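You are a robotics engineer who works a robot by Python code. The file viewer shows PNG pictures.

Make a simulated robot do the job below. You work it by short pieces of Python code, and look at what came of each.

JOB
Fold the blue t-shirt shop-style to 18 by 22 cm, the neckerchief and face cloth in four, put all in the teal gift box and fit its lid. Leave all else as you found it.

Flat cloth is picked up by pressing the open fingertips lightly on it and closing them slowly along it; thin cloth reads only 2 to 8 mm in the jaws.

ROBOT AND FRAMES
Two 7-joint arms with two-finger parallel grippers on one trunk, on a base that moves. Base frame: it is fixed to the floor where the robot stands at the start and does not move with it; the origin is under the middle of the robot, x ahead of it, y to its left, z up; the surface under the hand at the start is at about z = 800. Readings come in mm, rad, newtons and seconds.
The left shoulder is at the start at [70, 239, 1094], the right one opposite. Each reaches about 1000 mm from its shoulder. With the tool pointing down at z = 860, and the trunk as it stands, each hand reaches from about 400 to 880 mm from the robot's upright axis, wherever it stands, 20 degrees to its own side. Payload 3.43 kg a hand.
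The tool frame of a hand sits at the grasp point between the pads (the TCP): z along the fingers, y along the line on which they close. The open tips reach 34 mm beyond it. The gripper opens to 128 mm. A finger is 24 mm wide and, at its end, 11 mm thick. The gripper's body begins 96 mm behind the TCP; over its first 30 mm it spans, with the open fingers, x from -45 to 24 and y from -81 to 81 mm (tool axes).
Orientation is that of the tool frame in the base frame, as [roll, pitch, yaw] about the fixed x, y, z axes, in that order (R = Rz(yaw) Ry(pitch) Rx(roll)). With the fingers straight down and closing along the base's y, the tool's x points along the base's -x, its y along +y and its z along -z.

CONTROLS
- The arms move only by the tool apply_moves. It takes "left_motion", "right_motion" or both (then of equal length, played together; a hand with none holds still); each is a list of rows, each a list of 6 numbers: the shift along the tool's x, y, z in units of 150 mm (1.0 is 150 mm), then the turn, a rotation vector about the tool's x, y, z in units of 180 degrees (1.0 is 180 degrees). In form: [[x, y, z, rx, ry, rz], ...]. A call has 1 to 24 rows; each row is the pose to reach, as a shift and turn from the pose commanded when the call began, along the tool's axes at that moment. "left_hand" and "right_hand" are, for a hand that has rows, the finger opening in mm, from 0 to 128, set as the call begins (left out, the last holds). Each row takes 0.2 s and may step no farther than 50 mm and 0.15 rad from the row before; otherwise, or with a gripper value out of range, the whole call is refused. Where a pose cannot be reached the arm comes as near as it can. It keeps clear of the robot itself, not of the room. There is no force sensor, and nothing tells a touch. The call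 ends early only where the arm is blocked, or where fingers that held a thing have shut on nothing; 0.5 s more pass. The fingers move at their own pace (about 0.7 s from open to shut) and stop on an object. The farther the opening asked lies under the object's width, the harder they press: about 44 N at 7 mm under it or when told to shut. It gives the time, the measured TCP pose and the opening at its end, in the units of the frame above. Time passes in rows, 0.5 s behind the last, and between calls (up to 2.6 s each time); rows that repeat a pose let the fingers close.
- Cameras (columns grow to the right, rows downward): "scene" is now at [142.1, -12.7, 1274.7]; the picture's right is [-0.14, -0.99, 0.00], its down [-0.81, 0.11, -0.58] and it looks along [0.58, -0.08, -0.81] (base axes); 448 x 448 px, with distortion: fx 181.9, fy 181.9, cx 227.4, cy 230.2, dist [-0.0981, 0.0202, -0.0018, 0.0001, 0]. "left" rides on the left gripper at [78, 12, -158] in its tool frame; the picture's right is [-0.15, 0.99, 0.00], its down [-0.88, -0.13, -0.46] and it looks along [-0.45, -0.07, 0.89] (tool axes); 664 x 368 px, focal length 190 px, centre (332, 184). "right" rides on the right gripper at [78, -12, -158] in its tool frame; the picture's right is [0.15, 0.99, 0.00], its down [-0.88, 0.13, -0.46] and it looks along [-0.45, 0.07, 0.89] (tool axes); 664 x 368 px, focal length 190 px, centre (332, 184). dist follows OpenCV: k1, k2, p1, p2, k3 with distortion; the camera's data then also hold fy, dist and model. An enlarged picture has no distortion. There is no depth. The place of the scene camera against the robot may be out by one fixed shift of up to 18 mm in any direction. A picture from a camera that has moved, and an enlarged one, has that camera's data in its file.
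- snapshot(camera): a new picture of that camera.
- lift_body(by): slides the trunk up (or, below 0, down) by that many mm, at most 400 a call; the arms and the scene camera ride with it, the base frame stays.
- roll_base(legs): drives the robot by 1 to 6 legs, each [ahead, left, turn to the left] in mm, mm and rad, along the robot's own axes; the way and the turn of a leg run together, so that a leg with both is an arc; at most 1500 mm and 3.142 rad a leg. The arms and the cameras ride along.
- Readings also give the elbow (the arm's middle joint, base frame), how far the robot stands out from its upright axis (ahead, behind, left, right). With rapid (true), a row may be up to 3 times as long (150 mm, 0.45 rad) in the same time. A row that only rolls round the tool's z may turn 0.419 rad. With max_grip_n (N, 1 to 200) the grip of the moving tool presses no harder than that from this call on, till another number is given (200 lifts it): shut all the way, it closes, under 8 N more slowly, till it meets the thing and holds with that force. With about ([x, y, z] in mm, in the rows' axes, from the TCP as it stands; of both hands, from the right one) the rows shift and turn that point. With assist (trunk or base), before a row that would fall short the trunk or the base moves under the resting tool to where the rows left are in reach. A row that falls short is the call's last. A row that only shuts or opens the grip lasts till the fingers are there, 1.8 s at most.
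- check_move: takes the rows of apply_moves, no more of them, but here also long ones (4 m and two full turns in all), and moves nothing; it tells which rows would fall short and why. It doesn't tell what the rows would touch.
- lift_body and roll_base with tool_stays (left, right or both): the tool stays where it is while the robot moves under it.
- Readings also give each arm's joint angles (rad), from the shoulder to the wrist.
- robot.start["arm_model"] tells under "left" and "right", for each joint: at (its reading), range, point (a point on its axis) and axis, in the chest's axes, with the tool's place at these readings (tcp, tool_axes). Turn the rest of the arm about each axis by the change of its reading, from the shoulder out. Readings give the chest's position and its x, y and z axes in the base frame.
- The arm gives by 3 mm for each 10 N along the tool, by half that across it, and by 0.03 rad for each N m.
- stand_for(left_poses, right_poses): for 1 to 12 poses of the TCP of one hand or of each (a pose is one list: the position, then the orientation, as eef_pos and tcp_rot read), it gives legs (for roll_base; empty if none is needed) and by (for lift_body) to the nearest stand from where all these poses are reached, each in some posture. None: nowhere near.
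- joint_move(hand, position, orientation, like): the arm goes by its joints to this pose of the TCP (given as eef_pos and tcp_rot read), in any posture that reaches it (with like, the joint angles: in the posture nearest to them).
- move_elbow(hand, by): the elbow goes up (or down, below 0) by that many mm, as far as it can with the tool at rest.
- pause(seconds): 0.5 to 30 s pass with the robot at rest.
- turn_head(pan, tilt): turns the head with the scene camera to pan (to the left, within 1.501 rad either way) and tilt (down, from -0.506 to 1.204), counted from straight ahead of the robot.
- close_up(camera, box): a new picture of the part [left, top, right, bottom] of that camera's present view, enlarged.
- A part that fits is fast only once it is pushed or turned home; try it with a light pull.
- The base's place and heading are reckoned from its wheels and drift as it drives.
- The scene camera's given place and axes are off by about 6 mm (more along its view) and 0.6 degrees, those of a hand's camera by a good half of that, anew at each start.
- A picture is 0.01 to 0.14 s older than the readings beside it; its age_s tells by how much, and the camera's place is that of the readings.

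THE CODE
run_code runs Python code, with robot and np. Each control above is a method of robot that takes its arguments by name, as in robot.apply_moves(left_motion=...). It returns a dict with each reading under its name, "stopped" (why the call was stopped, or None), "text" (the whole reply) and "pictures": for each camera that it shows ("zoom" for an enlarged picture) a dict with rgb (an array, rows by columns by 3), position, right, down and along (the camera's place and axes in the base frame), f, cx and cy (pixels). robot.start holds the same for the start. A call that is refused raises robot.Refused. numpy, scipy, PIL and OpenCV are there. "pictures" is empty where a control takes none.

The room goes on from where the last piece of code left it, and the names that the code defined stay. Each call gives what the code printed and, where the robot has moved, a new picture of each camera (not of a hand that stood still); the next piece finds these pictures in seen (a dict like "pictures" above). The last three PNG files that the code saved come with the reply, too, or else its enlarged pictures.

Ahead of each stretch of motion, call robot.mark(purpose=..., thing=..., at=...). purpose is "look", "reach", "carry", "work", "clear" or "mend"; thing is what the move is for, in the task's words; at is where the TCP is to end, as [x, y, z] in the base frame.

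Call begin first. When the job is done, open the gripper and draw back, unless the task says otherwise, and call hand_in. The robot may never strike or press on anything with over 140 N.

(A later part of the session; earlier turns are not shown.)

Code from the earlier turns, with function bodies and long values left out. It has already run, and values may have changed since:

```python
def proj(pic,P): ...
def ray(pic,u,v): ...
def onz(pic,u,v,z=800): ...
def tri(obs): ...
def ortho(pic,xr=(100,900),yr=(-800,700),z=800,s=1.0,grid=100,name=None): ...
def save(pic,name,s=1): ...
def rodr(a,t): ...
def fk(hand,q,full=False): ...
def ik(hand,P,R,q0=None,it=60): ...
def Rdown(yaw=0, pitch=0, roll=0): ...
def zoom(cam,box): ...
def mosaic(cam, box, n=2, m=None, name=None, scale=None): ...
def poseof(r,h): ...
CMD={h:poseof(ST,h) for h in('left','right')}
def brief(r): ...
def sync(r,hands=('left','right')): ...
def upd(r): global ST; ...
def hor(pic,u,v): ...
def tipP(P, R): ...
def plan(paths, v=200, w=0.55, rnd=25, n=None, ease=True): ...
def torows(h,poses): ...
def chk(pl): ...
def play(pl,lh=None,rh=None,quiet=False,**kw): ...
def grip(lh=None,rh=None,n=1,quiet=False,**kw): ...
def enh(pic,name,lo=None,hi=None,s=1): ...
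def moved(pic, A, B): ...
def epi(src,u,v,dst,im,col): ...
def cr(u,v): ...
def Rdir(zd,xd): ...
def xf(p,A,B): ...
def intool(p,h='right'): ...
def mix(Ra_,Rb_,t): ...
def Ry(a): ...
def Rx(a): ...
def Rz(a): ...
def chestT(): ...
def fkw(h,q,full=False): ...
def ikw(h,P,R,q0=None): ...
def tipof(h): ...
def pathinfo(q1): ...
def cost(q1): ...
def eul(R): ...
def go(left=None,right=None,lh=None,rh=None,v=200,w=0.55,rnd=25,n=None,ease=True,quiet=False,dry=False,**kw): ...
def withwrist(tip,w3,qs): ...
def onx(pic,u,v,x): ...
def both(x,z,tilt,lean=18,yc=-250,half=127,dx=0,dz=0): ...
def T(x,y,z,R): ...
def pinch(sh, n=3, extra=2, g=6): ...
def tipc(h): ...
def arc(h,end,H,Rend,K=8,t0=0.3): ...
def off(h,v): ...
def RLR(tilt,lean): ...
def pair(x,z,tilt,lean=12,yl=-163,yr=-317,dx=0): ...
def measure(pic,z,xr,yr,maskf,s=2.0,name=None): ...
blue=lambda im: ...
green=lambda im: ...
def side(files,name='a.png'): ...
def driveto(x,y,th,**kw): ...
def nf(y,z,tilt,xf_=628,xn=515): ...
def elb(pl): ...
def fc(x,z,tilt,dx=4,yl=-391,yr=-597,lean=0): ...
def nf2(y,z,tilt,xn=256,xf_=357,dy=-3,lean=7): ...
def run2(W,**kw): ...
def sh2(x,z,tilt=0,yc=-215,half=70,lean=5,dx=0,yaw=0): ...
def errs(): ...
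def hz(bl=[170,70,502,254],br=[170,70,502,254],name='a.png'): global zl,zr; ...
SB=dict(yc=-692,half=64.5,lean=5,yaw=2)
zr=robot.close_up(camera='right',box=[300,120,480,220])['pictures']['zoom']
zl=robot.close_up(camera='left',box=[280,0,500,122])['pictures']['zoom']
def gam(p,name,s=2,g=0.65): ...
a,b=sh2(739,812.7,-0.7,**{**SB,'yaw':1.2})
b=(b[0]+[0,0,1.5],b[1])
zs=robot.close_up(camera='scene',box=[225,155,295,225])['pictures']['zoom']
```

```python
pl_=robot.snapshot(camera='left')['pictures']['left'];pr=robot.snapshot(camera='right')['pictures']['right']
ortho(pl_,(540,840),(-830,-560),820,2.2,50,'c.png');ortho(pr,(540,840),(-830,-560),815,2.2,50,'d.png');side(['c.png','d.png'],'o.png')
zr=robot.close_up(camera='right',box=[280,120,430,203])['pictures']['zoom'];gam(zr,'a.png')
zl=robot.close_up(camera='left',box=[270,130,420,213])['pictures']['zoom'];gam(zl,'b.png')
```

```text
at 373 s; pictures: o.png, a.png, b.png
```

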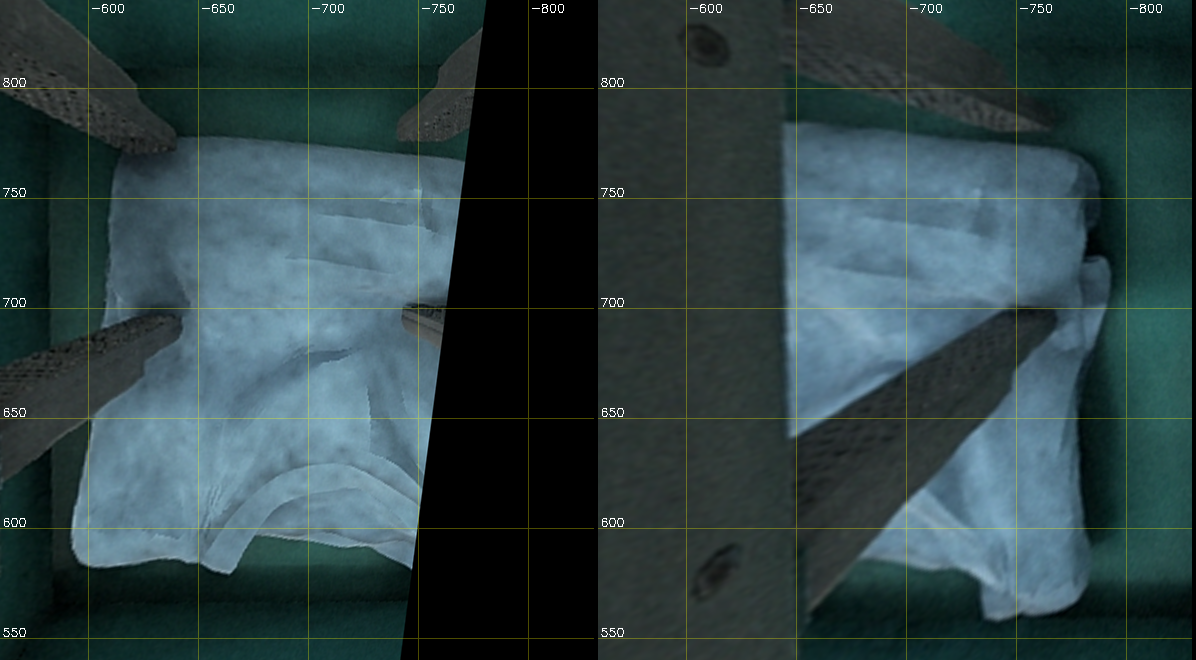

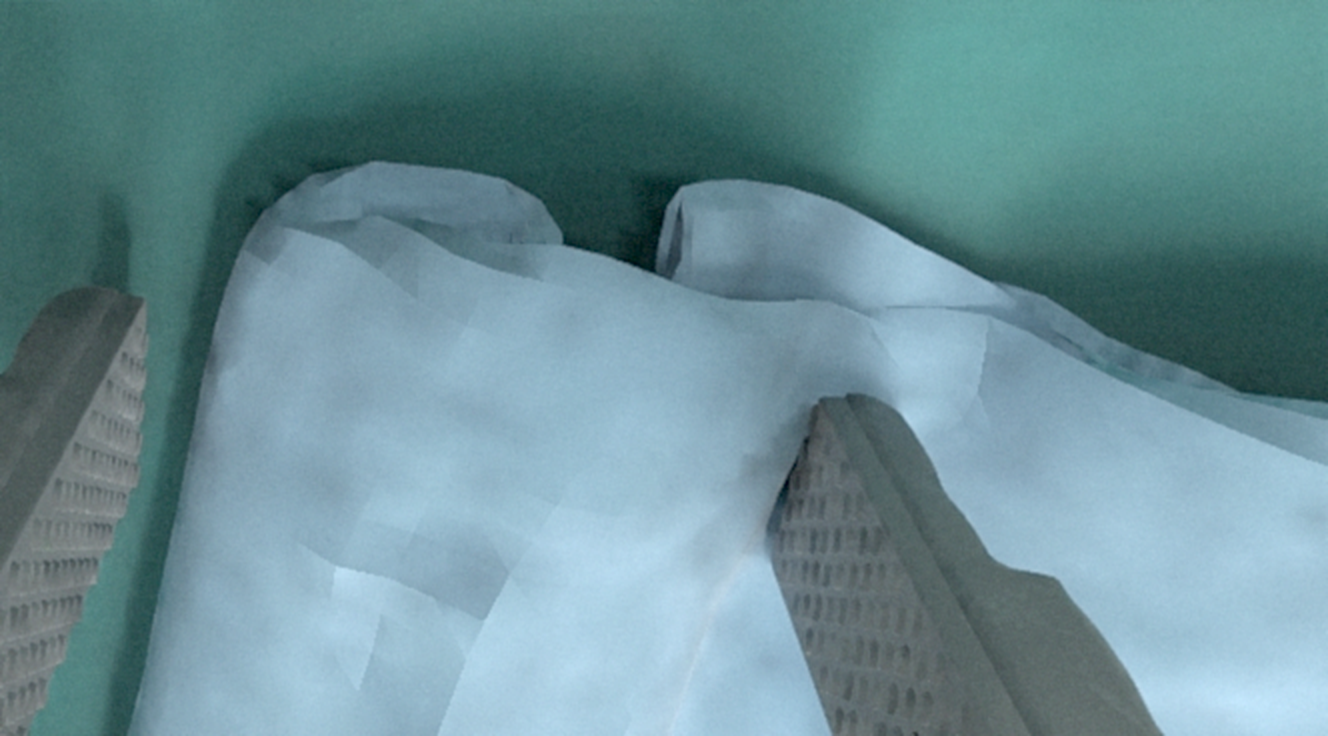

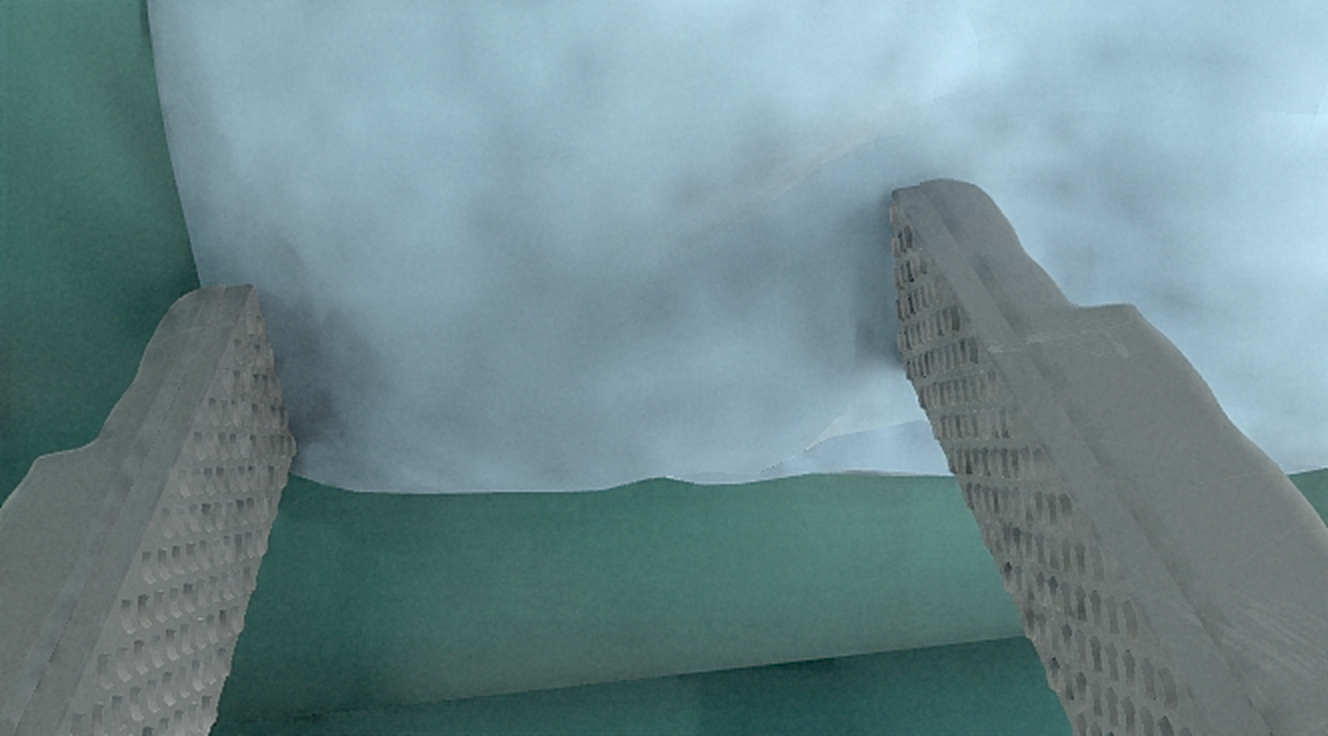

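```python
robot.mark(purpose='mend',thing='blue t-shirt',at=[728,-759,845])
Rr2=Rz(1)@Ry(2)@Rx(4)@Rdown(90)
Rl0=CMD['left'][1]
r=go(left=[T(735,-627,860,Rl0),T(700,-615,985,Rl0)],right=[T(739,-756,850,CMD['right'][1]),T(726,-756,895,Rr2)],v=170,rnd=10,quiet=True)
r=robot.lift_body(by=-50);upd(r);sync(r);brief(r)
r=go(right=[T(726.5,-756,838,Rr2),T(726.5,-756,810.5,Rr2)],rh=50,v=50,rnd=3);errs()
pr=robot.snapshot(camera='right')['pictures']['right']
zr=robot.close_up(camera='right',box=[280,120,430,203])['pictures']['zoom'];gam(zr,'a.png')
pl=go(right=[T(742,-756,810.5,Rr2)],dry=True)
```

```text
t=376.8 stop=None base=[11.6, -356.3, -0.304] chest=[15.5, -356.1, 1164.7]
 left: [ 700.2 -611.3  968.1] w=78.1 err=[0. 0. 0.] [0. 0. 0.] elbow=[553.0, -281.0, 1220.0] q=[1.71, 0.058, -1.733, 1.011, -1.356, 1.428, -0.311]
 right: [ 726.5 -758.7  877.2] w=78.1 err=[0. 0. 0.] [0. 0. 0.] elbow=[392.0, -786.0, 1128.0] q=[1.475, 0.213, -1.461, 0.653, -1.625, 1.573, 1.684]
t=378.4 stop=None base=[11.6, -356.3, -0.304] chest=[14.9, -355.6, 1160.5]
 left: [ 699.9 -611.1  968.1] w=78.1 err=[-0.3  0.2  0. ] [-0. -0.  0.] elbow=[552.0, -281.0, 1220.0] q=[1.721, 0.056, -1.745, 1.007, -1.34, 1.424, -0.314]
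 right: [ 728.5 -758.2  847.9] w=49.6 err=[0.8 0.2 3.5] [-0.  0.  0.] elbow=[395.0, -776.0, 1112.0] q=[1.45, 0.188, -1.485, 0.6, -1.621, 1.534, 1.656]
left tip [ 700.2 -614.   934.2] cmd [ 700.5 -614.2  934.2] rot err [-0. -0.  0.] w 78.1
right tip [ 727.2 -755.9  814. ] cmd [ 726.5 -756.   810.5] rot err [-0.  0.  0.] w 49.6
2 rows every row is in reach
at 379 s; pictures: scene, right, left, a.png
```

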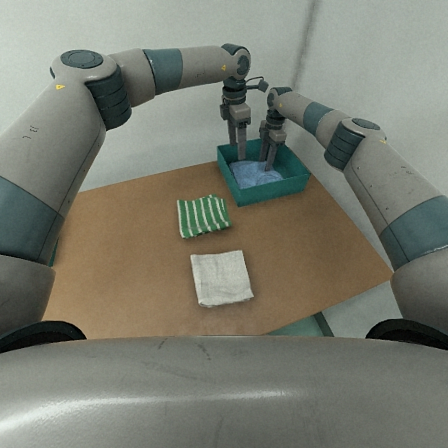

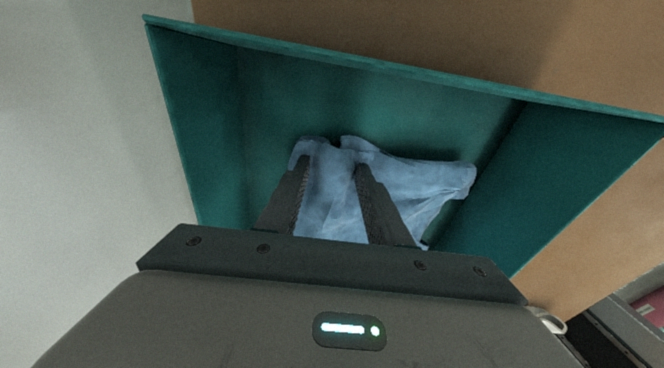

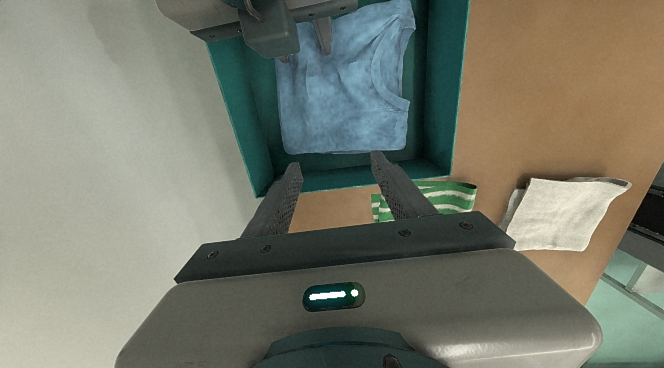

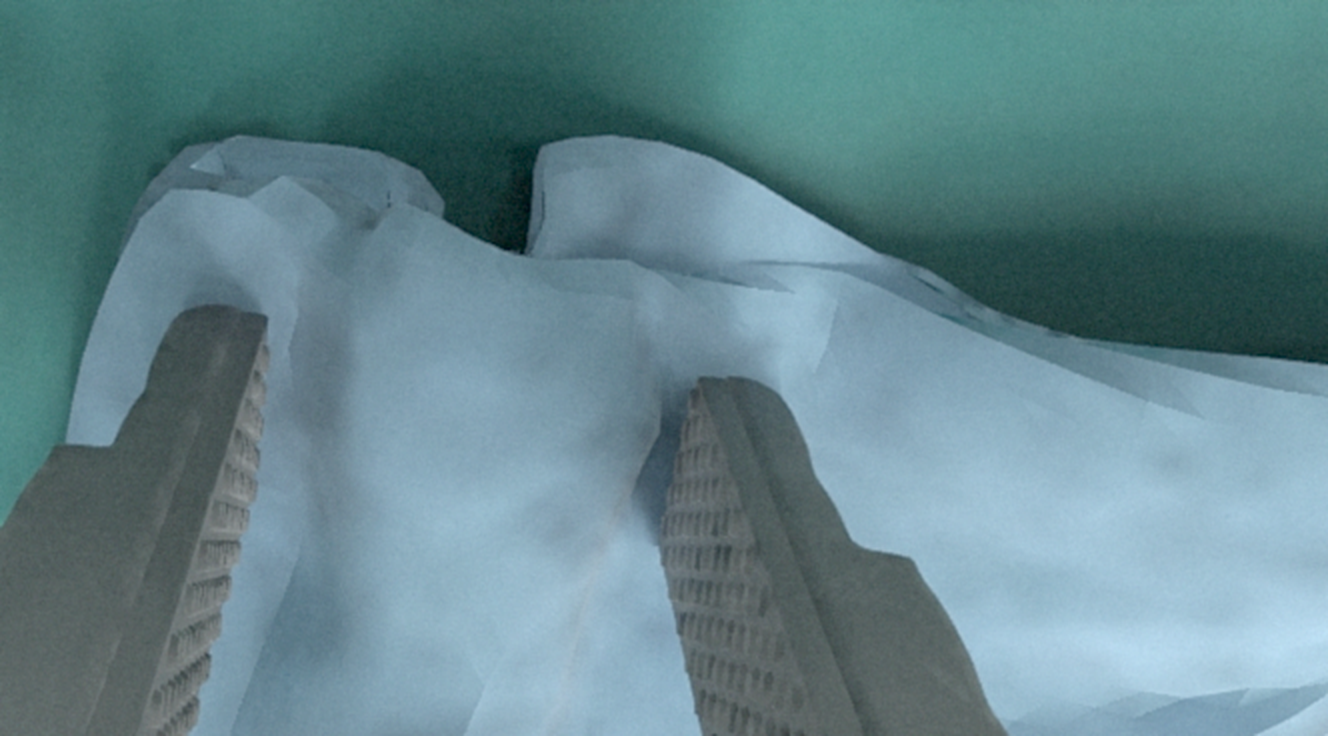

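```python
robot.mark(purpose='mend',thing='blue t-shirt',at=[741,-758,845])
r=go(right=[T(733,-756,810.5,Rr2)],n=1,rh=62,quiet=True)
r=go(right=[T(739.5,-756,810.5,Rr2)],n=1,rh=75);errs()
pl_=robot.snapshot(camera='left')['pictures']['left'];pr=robot.snapshot(camera='right')['pictures']['right']
zr=robot.close_up(camera='right',box=[280,120,430,203])['pictures']['zoom'];gam(zr,'a.png')
ortho(pl_,(540,840),(-830,-560),820,2.2,50,'c.png');ortho(pr,(540,840),(-830,-560),815,2.2,50,'d.png');side(['c.png','d.png'],'o.png')
```

```text
t=381.4 stop=None base=[11.6, -356.3, -0.304] chest=[15.0, -355.6, 1160.4]
 left: [ 699.8 -611.5  967.7] w=78.1 err=[-0.4 -0.2 -0.4] [-0. -0.  0.] elbow=[552.0, -282.0, 1219.0] q=[1.721, 0.054, -1.745, 1.007, -1.34, 1.424, -0.314]
 right: [ 741.4 -758.3  846.3] w=75.1 err=[0.7 0.1 1.9] [-0.    0.01  0.  ] elbow=[413.0, -730.0, 1116.0] q=[1.459, 0.073, -1.485, 0.349, -1.618, 1.534, 1.522]
left tip [ 700.2 -614.4  933.8] cmd [ 700.5 -614.2  934.2] rot err [-0. -0.  0.] w 78.1
right tip [ 739.9 -756.1  812.4] cmd [ 739.5 -756.   810.5] rot err [-0.    0.01  0.  ] w 75.1
at 382 s; pictures: scene, right, a.png, o.png
```

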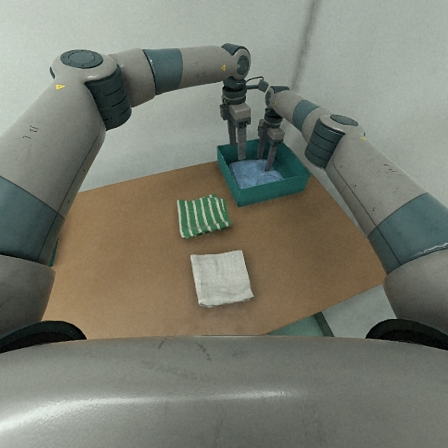

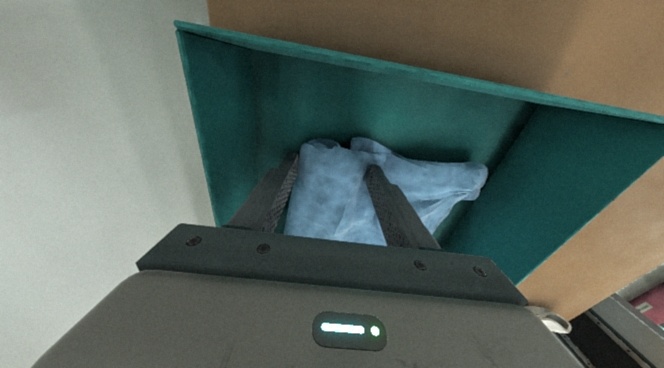

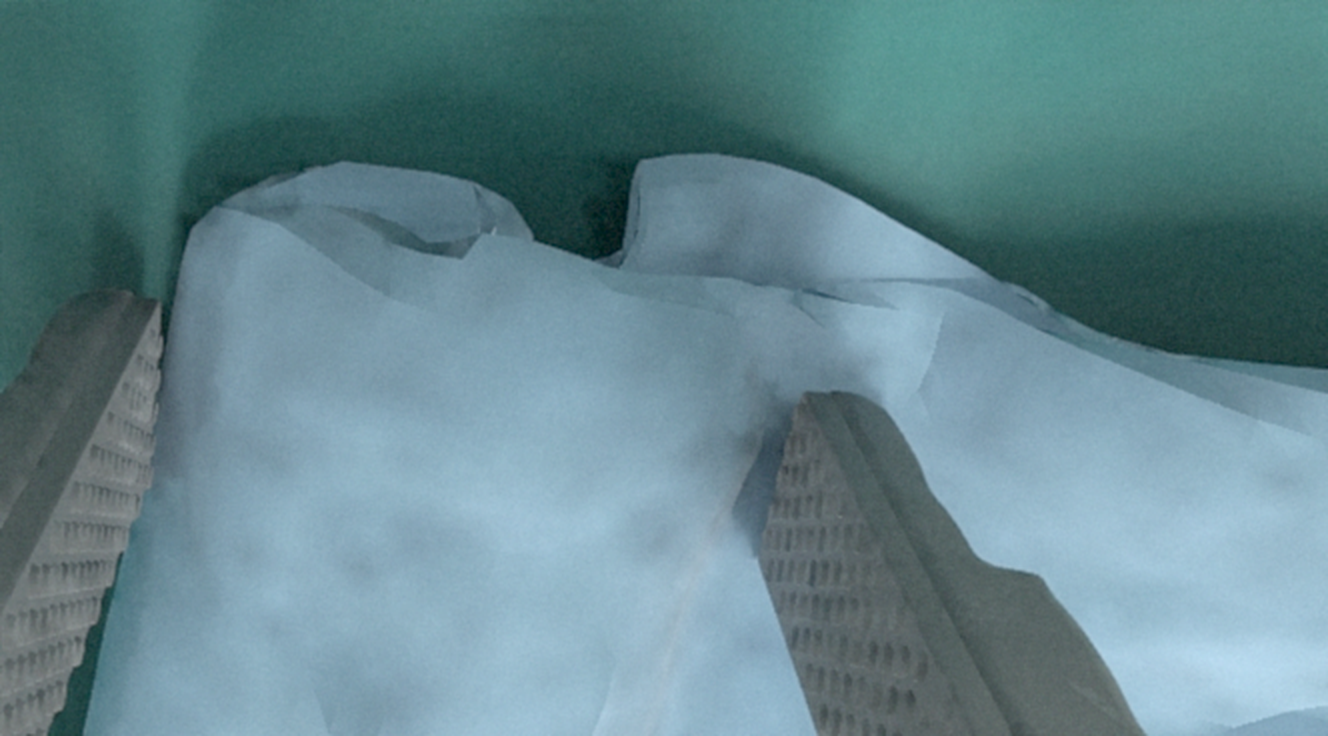

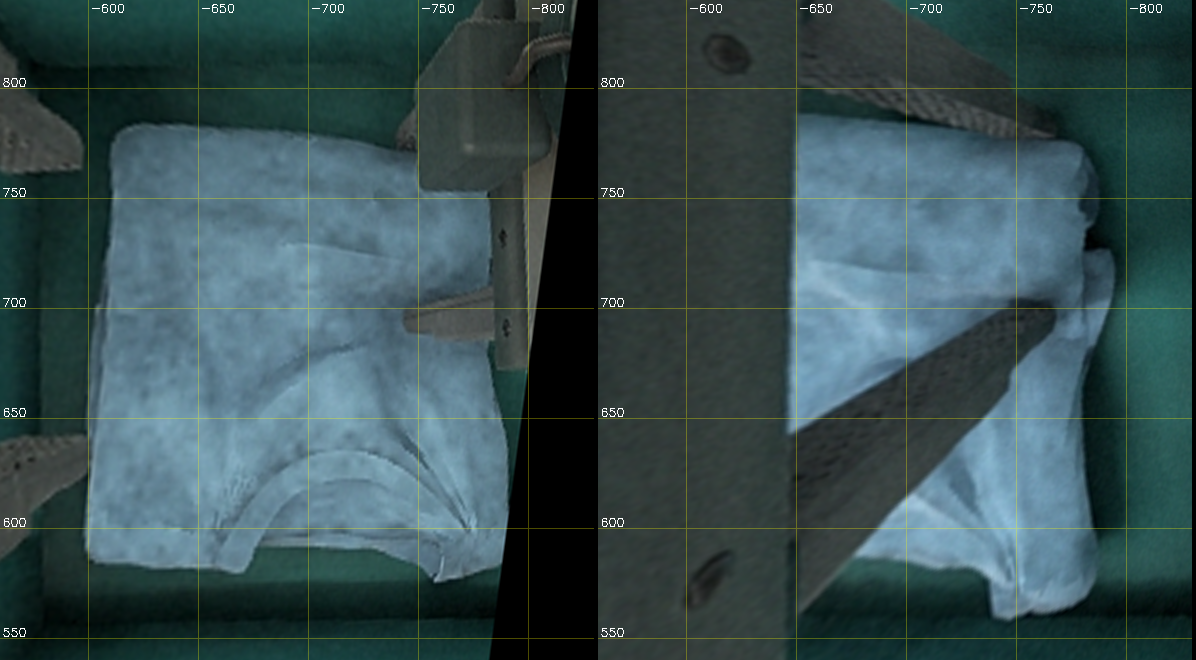

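```python
robot.mark(purpose='mend',thing='blue t-shirt',at=[737,-760,846])
Rr3=Rz(1)@Ry(0.5)@Rx(3)@Rdown(90)
r=go(right=[T(739,-756,848,Rr2),T(722,-758,856,Rr3)],v=130,rnd=8,quiet=True)
r=go(right=[T(699,-759,856,Rr3),T(699,-759,835,Rr3),T(699,-759,812,Rr3)],rh=14,v=70,rnd=5);errs()
for w,x in((38,711),(62,723),(86,735)):
    r=go(right=[T(x,-759,812,Rr3)],n=1,rh=w,quiet=True);print(tipof('right').round(1),r['right_gripper_width'])
pl_=robot.snapshot(camera='left')['pictures']['left'];pr=robot.snapshot(camera='right')['pictures']['right']
zr=robot.close_up(camera='right',box=[280,120,430,203])['pictures']['zoom'];gam(zr,'a.png')
ortho(pl_,(540,840),(-830,-560),820,2.2,50,'c.png');ortho(pr,(540,840),(-830,-560),815,2.2,50,'d.png');side(['c.png','d.png'],'o.png')
```

```text
t=385.3 stop=None base=[11.6, -356.4, -0.304] chest=[14.9, -355.9, 1160.6]
 left: [ 699.8 -611.7  967.4] w=78.1 err=[-0.4 -0.4 -0.7] [ 0. -0.  0.] elbow=[552.0, -282.0, 1219.0] q=[1.721, 0.054, -1.745, 1.007, -1.34, 1.424, -0.314]
 right: [ 699.5 -760.6  849.4] w=26.3 err=[0.2 0.2 3.4] [ 0. -0.  0.] elbow=[365.0, -832.0, 1109.0] q=[1.438, 0.337, -1.491, 0.92, -1.641, 1.515, 1.829]
left tip [ 700.2 -614.6  933.5] cmd [ 700.5 -614.2  934.2] rot err [ 0. -0.  0.] w 78.1
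right tip [ 699.2 -758.8  815.5] cmd [ 699. -759.  812.] rot err [ 0. -0.  0.] w 26.3
[ 709.3 -758.6  815.2] 38.1
[ 721.8 -758.7  814.6] 61.8
[ 734.1 -759.   814.1] 85.8
at 388 s; pictures: scene, right, a.png, o.png
```

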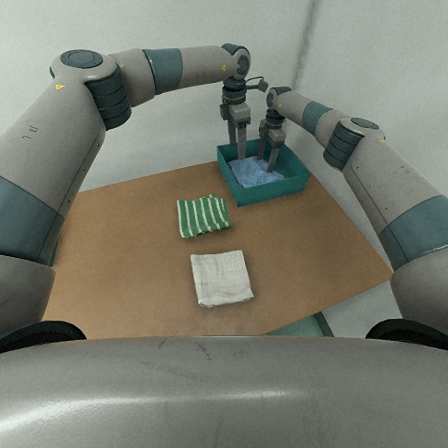

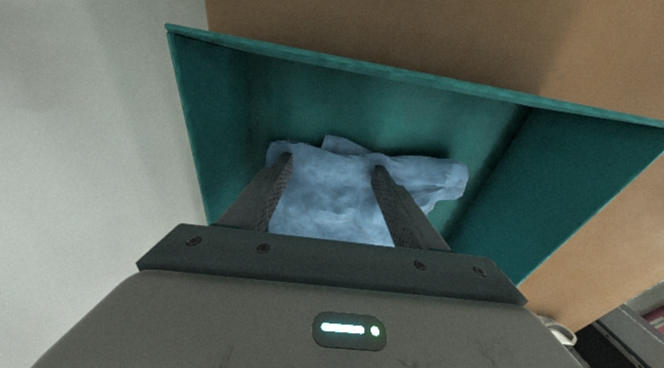

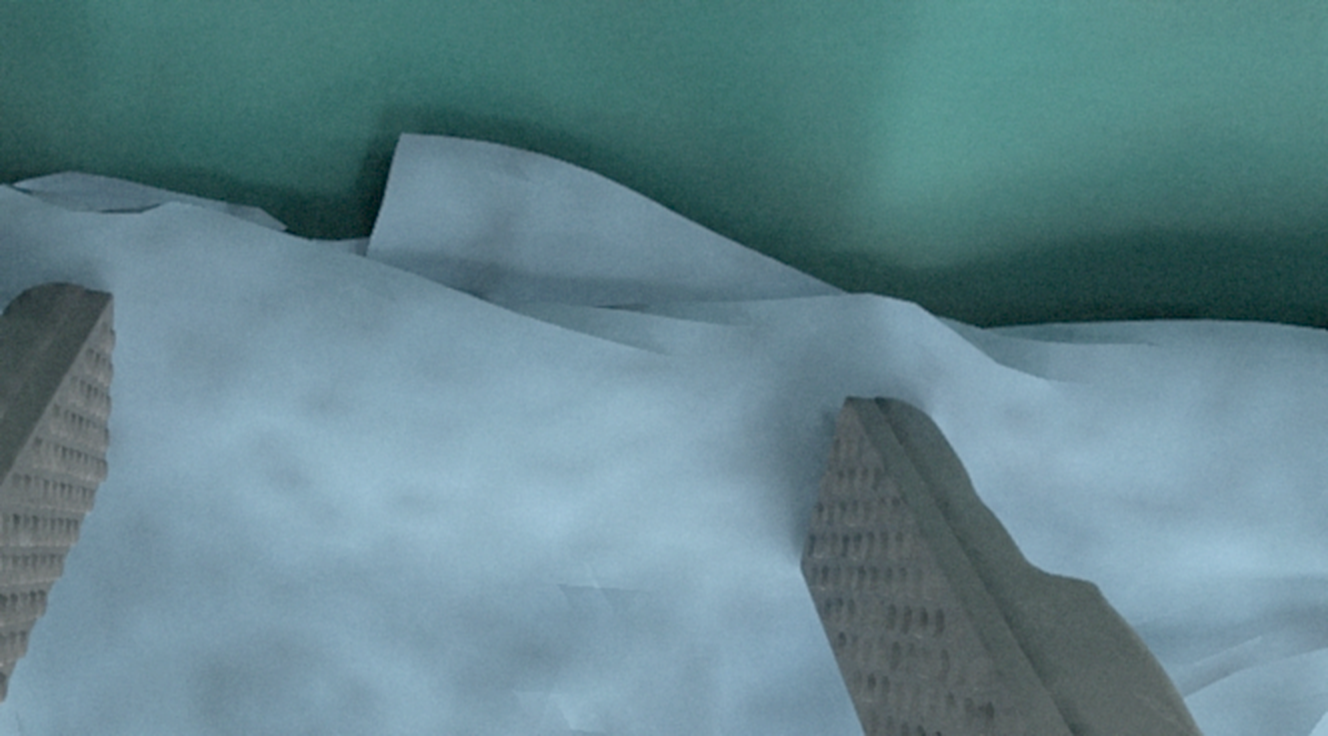

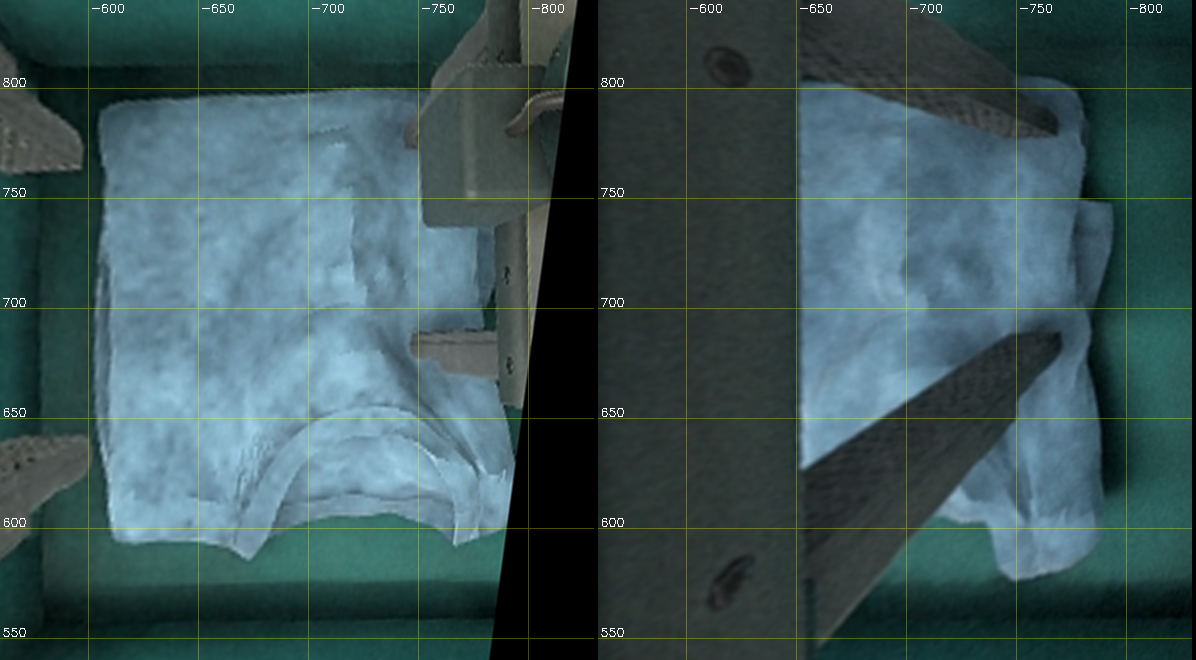

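```python
robot.mark(purpose='clear',thing='blue t-shirt',at=[690,-735,975])
Rl0=CMD['left'][1]
r=go(right=[T(735,-759,865,Rr3),T(722,-752,925,Rr3),T(690,-735,940,Rx(5)@Rdown(90))],left=[T(698,-612,935,Rl0),T(690,-600,938,Rl0),T(680,-585,940,Rx(-5)@Rdown(90))],v=170,rnd=12)
pl_=robot.snapshot(camera='left')['pictures']['left'];pr=robot.snapshot(camera='right')['pictures']['right']
zl=robot.close_up(camera='left',box=[170,0,482,173])['pictures']['zoom'];gam(zl,'a.png')
zr=robot.close_up(camera='right',box=[190,90,462,241])['pictures']['zoom'];gam(zr,'b.png')
zs=robot.close_up(camera='scene',box=[215,135,315,235])['pictures']['zoom'];gam(zs,'z.png')
measure(pl_,820,(540,840),(-830,-560),blue,name=None)
```

```text
t=391.1 stop=None base=[11.6, -356.3, -0.304] chest=[15.5, -356.0, 1160.5]
 left: [ 679.8 -582.5  973.5] w=78.1 err=[-0.2 -0.5 -0.4] [ 0. -0.  0.] elbow=[561.0, -242.0, 1230.0] q=[1.745, 0.15, -1.744, 1.196, -1.342, 1.415, -0.243]
 right: [ 691.3 -737.6  974.2] w=85.8 err=[1.3 0.4 0.3] [-0.    0.01  0.  ] elbow=[363.0, -841.0, 1172.0] q=[1.588, 0.358, -1.433, 1.019, -1.553, 1.674, 1.934]
rect 184 x 217, angle 1.4, centre (692,-693), fill 0.85
at 391 s; pictures: scene, right, left, a.png, b.png, z.png
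```

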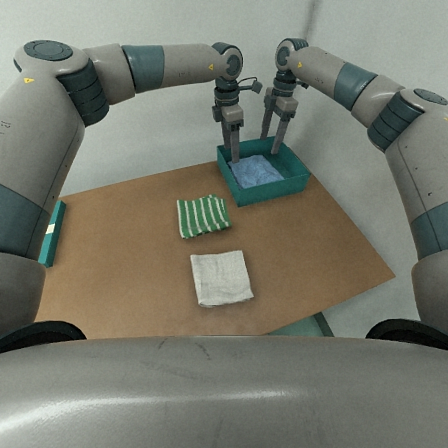

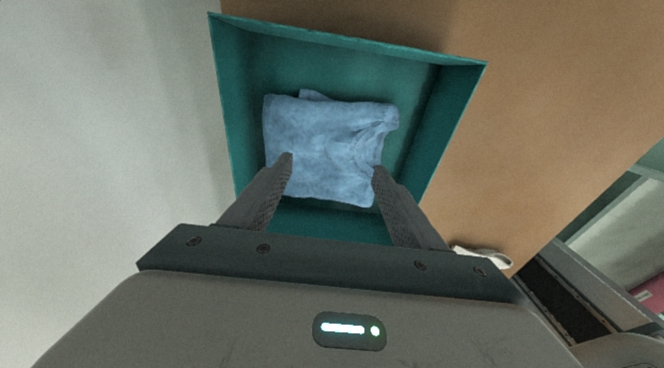

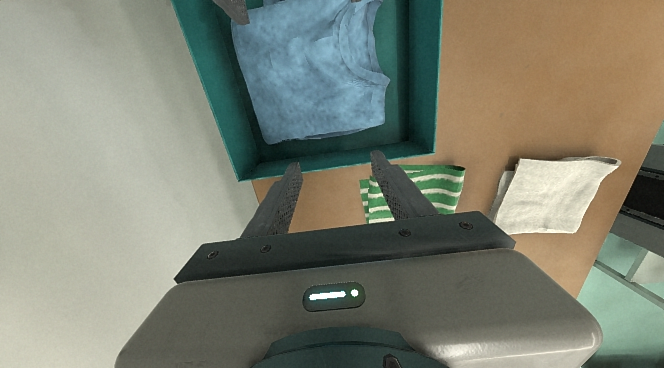

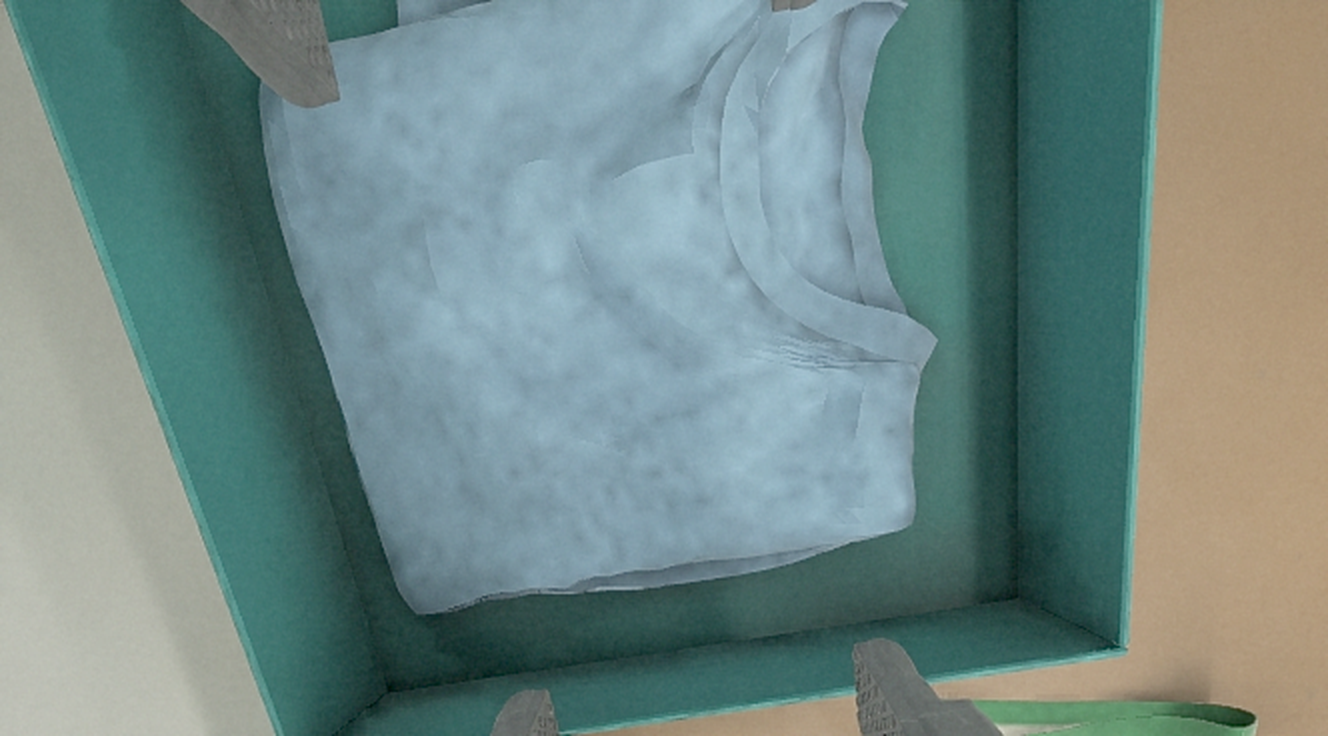

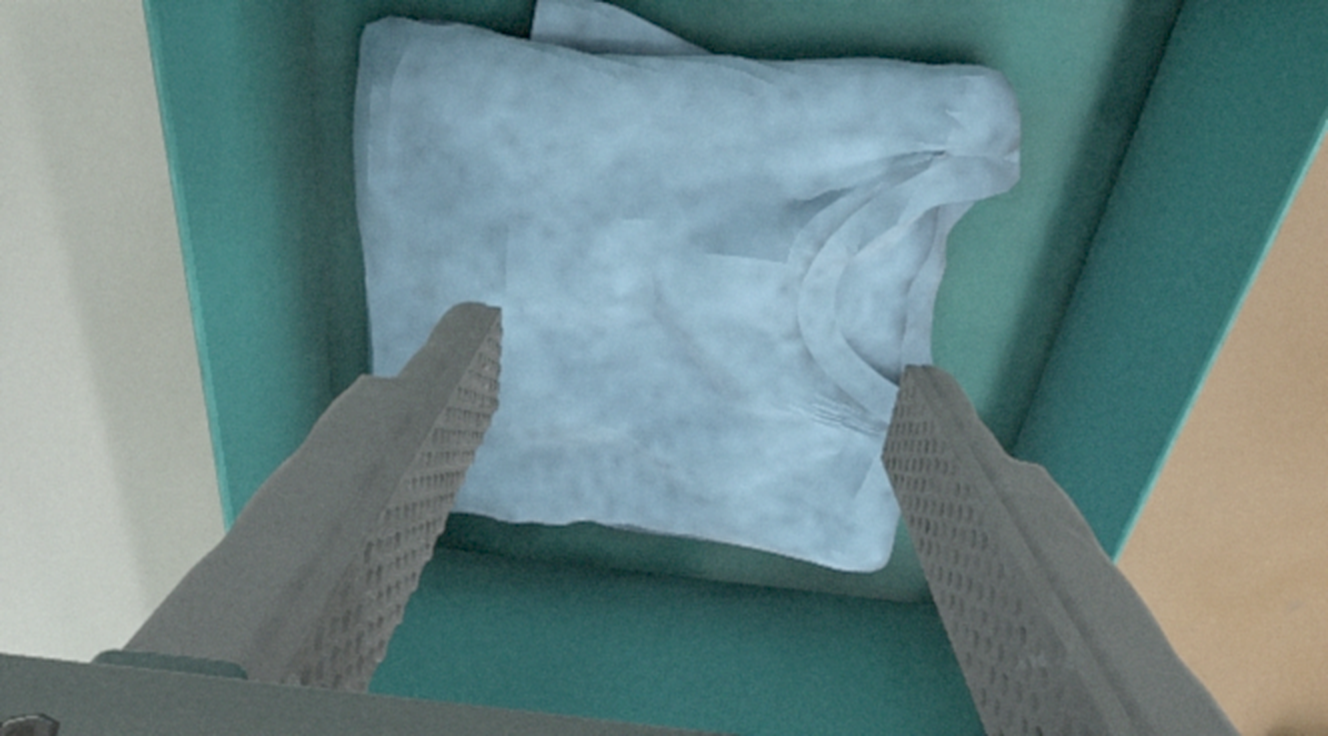

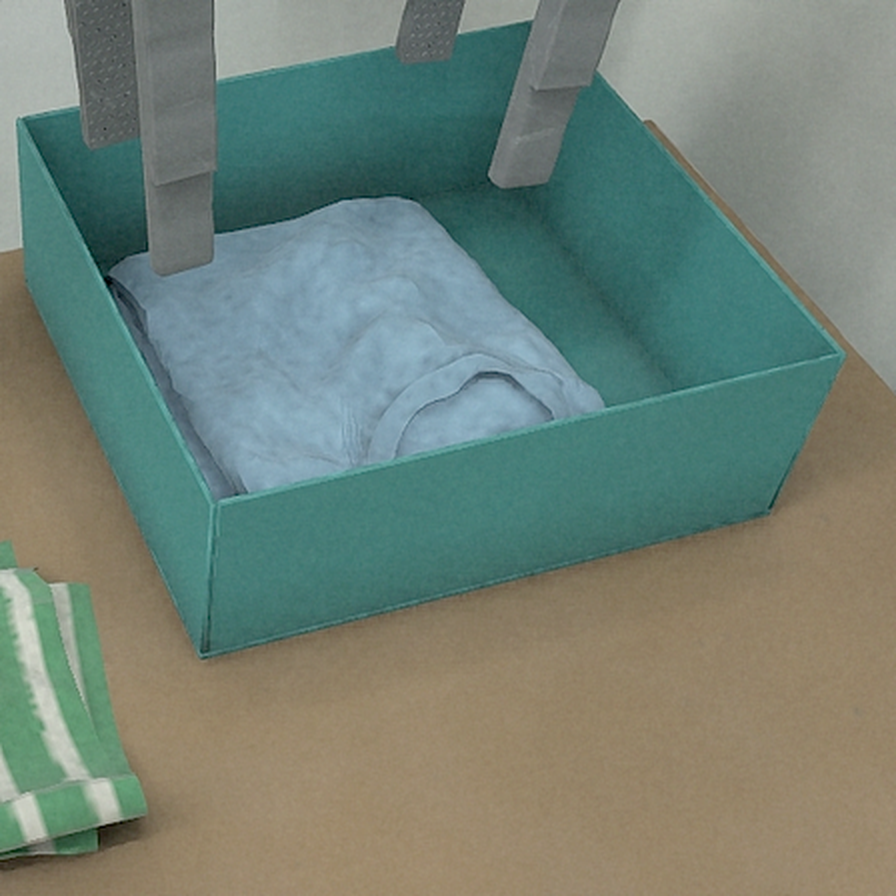

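```python
print('collar',tri([(zl,724/2,190/2),(zr,800/2,300/2),(zs,465/2,356/2)]))
print('far-left',tri([(zl,420/2,608/2),(zs,110/2,272/2)]),'far-right',tri([(zr,375/2,25/2),(zs,408/2,200/2)]))
NK=dict(yc=-430,half=58,lean=6,yaw=0)
robot.mark(purpose='reach',thing='neckerchief',at=[495,-490,915])
r=run2([sh2(640,935,0,**{**NK,'yc':-500,'half':66}),sh2(580,885,0,**NK)],lh=50,rh=50,v=220,quiet=True)
r=driveto(-75,-356,-0.304)
pl_=robot.snapshot(camera='left')['pictures']['left'];pr=robot.snapshot(camera='right')['pictures']['right']
zl=robot.close_up(camera='left',box=[130,10,452,188])['pictures']['zoom'];gam(zl,'a.png',g=.85)
zs=robot.close_up(camera='scene',box=[160,160,250,250])['pictures']['zoom'];gam(zs,'z.png',g=.85)
ortho(pl_,(430,700),(-560,-300),810,2.4,50,'c.png');ortho(pr,(430,700),(-560,-300),810,2.4,50,'d.png');side(['c.png','d.png'],'o.png')
```

```text
collar (array([ 652.59, -721.93,  849.27]), [5.5, 3.0, 7.1])
far-left (array([ 787.21, -602.61,  824.09]), [4.0, 4.0]) far-right (array([ 798.51, -773.47,  821.09]), [4.9, 4.9])
t=395.9 stop=None base=[-78.7, -352.6, -0.303] chest=[-71.8, -354.7, 1160.4]
 left: [ 493.6 -367.2  917.2] w=50.0 err=[0. 0. 0.] [0. 0. 0.] elbow=[464.0, -10.0, 1214.0] q=[1.747, 0.695, -1.824, 2.018, -1.518, 1.283, 0.038]
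 right: [ 494.5 -490.1  918.3] w=50.0 err=[0. 0. 0.] [0. 0. 0.] elbow=[302.0, -794.0, 1129.0] q=[1.487, 0.234, -1.466, 1.621, -1.602, 1.569, 2.651]
at 396 s; pictures: scene, right, left, a.png, z.png, o.png
```

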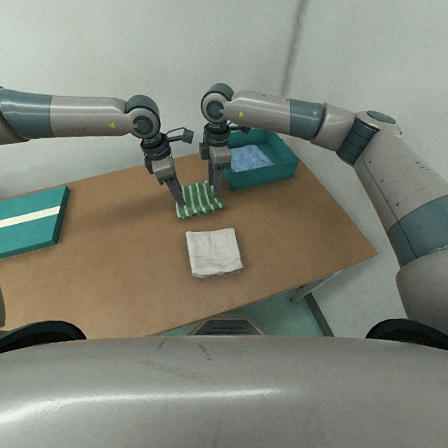

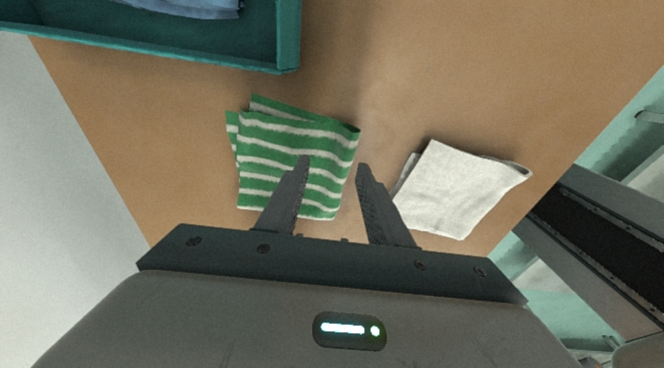

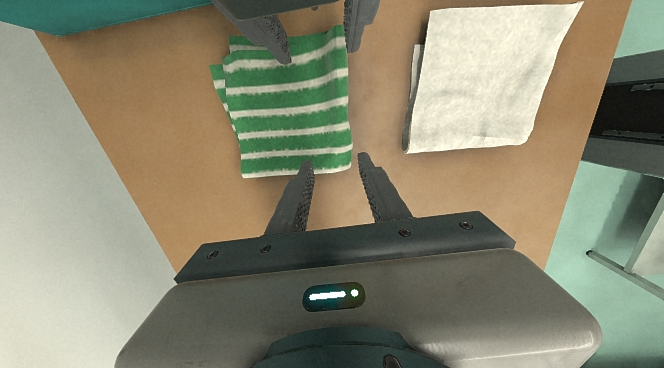

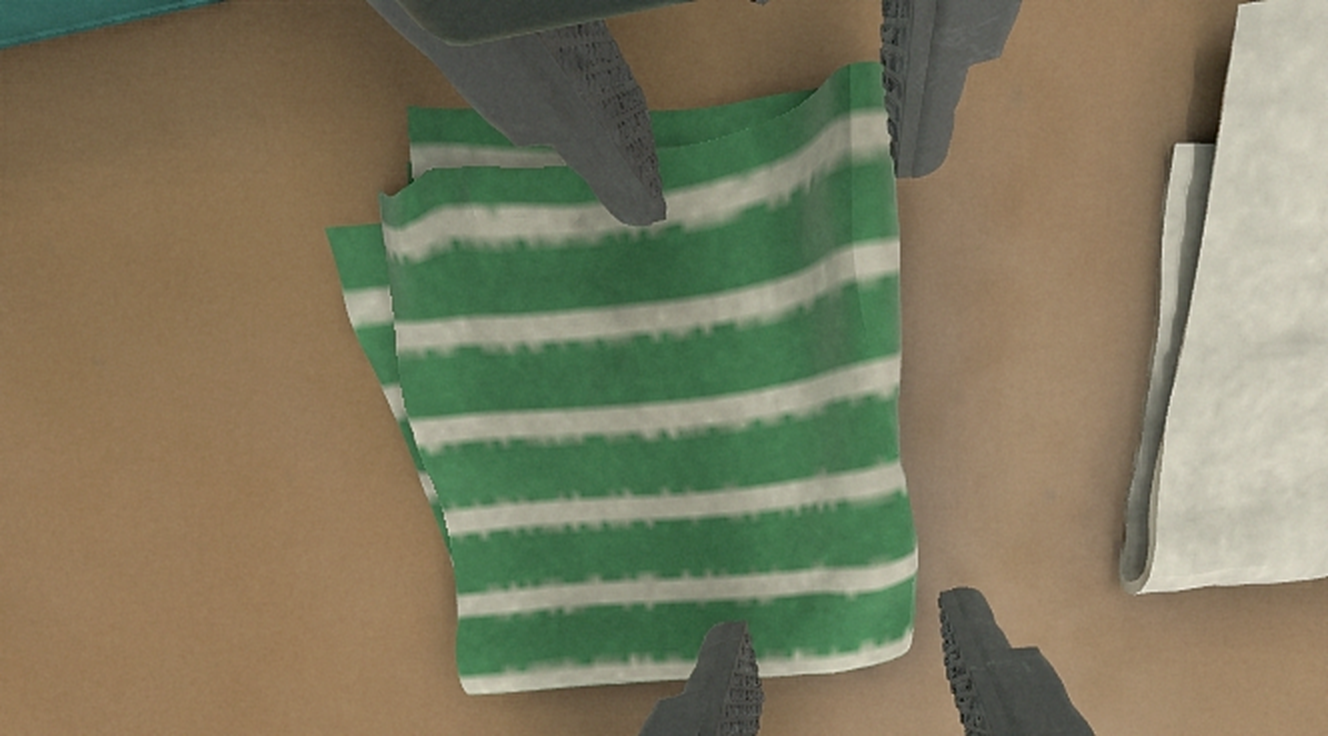

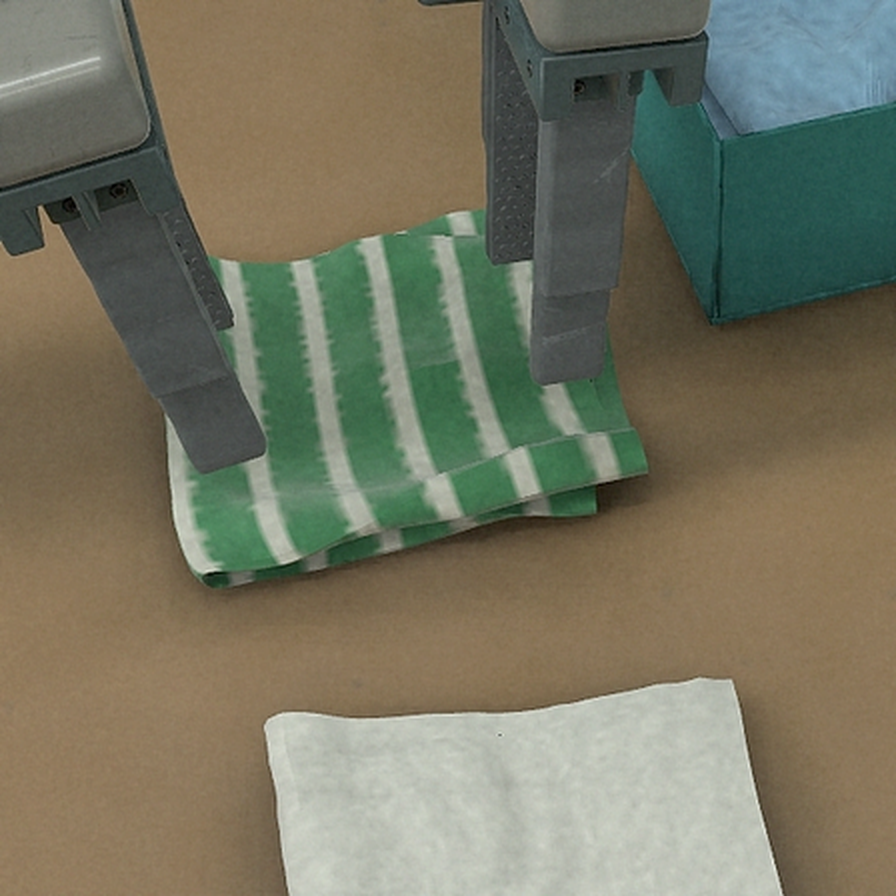

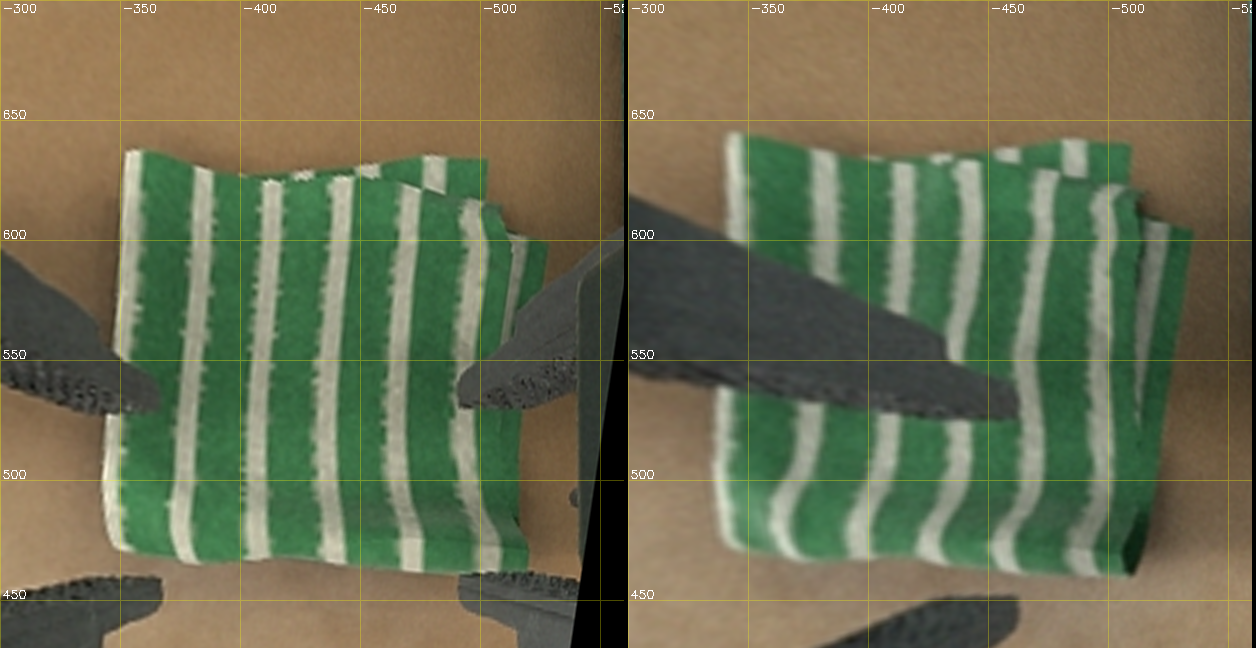

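```python
NK=dict(yc=-423,half=51,lean=8,yaw=-2)
robot.mark(purpose='reach',thing='neckerchief',at=[484,-479,837])
r=run2([sh2(485.5,850,0,**NK),sh2(485.5,835,0,**NK)],v=140,quiet=True,rnd=8)
r=run2([sh2(485.5,804.5,0,**NK)],v=45);errs()
robot.mark(purpose='work',thing='neckerchief',at=[484,-479,837])
r=pinch({'left':[0,0,0],'right':[0,0,0]},n=2,extra=0,g=7.5);errs()
hz()
zs=robot.close_up(camera='scene',box=[160,160,250,250])['pictures']['zoom'];gam(zs,'z.png',g=.85)
```

```text
t=398.6 stop=None base=[-78.6, -352.6, -0.303] chest=[-72.4, -354.6, 1160.5]
 left: [ 487.2 -367.2  838.9] w=50.0 err=[-0.2  0.1  0.7] [-0. -0. -0.] elbow=[467.0, -7.0, 1163.0] q=[1.604, 0.702, -1.861, 2.012, -1.672, 1.176, 0.016]
 right: [ 483. -479.  839.] w=50.0 err=[-0.6 -0.3  0.8] [ 0. -0.  0.] elbow=[293.0, -795.0, 1076.0] q=[1.365, 0.244, -1.517, 1.642, -1.712, 1.459, 2.691]
left tip [ 487.1 -371.9  805.2] cmd [ 487.3 -372.   804.5] rot err [-0. -0. -0.] w 50.0
right tip [ 483.2 -474.2  805.3] cmd [ 483.7 -474.   804.5] rot err [ 0. -0.  0.] w 50.0
t=402.7 stop=None base=[-78.6, -352.6, -0.303] chest=[-72.9, -354.6, 1163.1]
 left: [ 486.7 -367.3  839.1] w=4.1 err=[-0.7  0.   0.9] [-0.  0. -0.] elbow=[467.0, -9.0, 1166.0] q=[1.607, 0.7, -1.873, 2.009, -1.67, 1.166, 0.014]
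 right: [ 482.7 -478.3  839.6] w=10.7 err=[-0.9  0.4  1.4] [-0.  0.  0.] elbow=[294.0, -794.0, 1078.0] q=[1.363, 0.241, -1.518, 1.637, -1.712, 1.461, 2.69]
left tip [ 486.5 -372.   805.4] cmd [ 487.3 -372.   804.5] rot err [-0.  0. -0.] w 4.1
right tip [ 482.7 -473.6  805.9] cmd [ 483.7 -474.   804.5] rot err [-0.  0.  0.] w 10.7
at 403 s; pictures: scene, right, left, a.png, z.png
```

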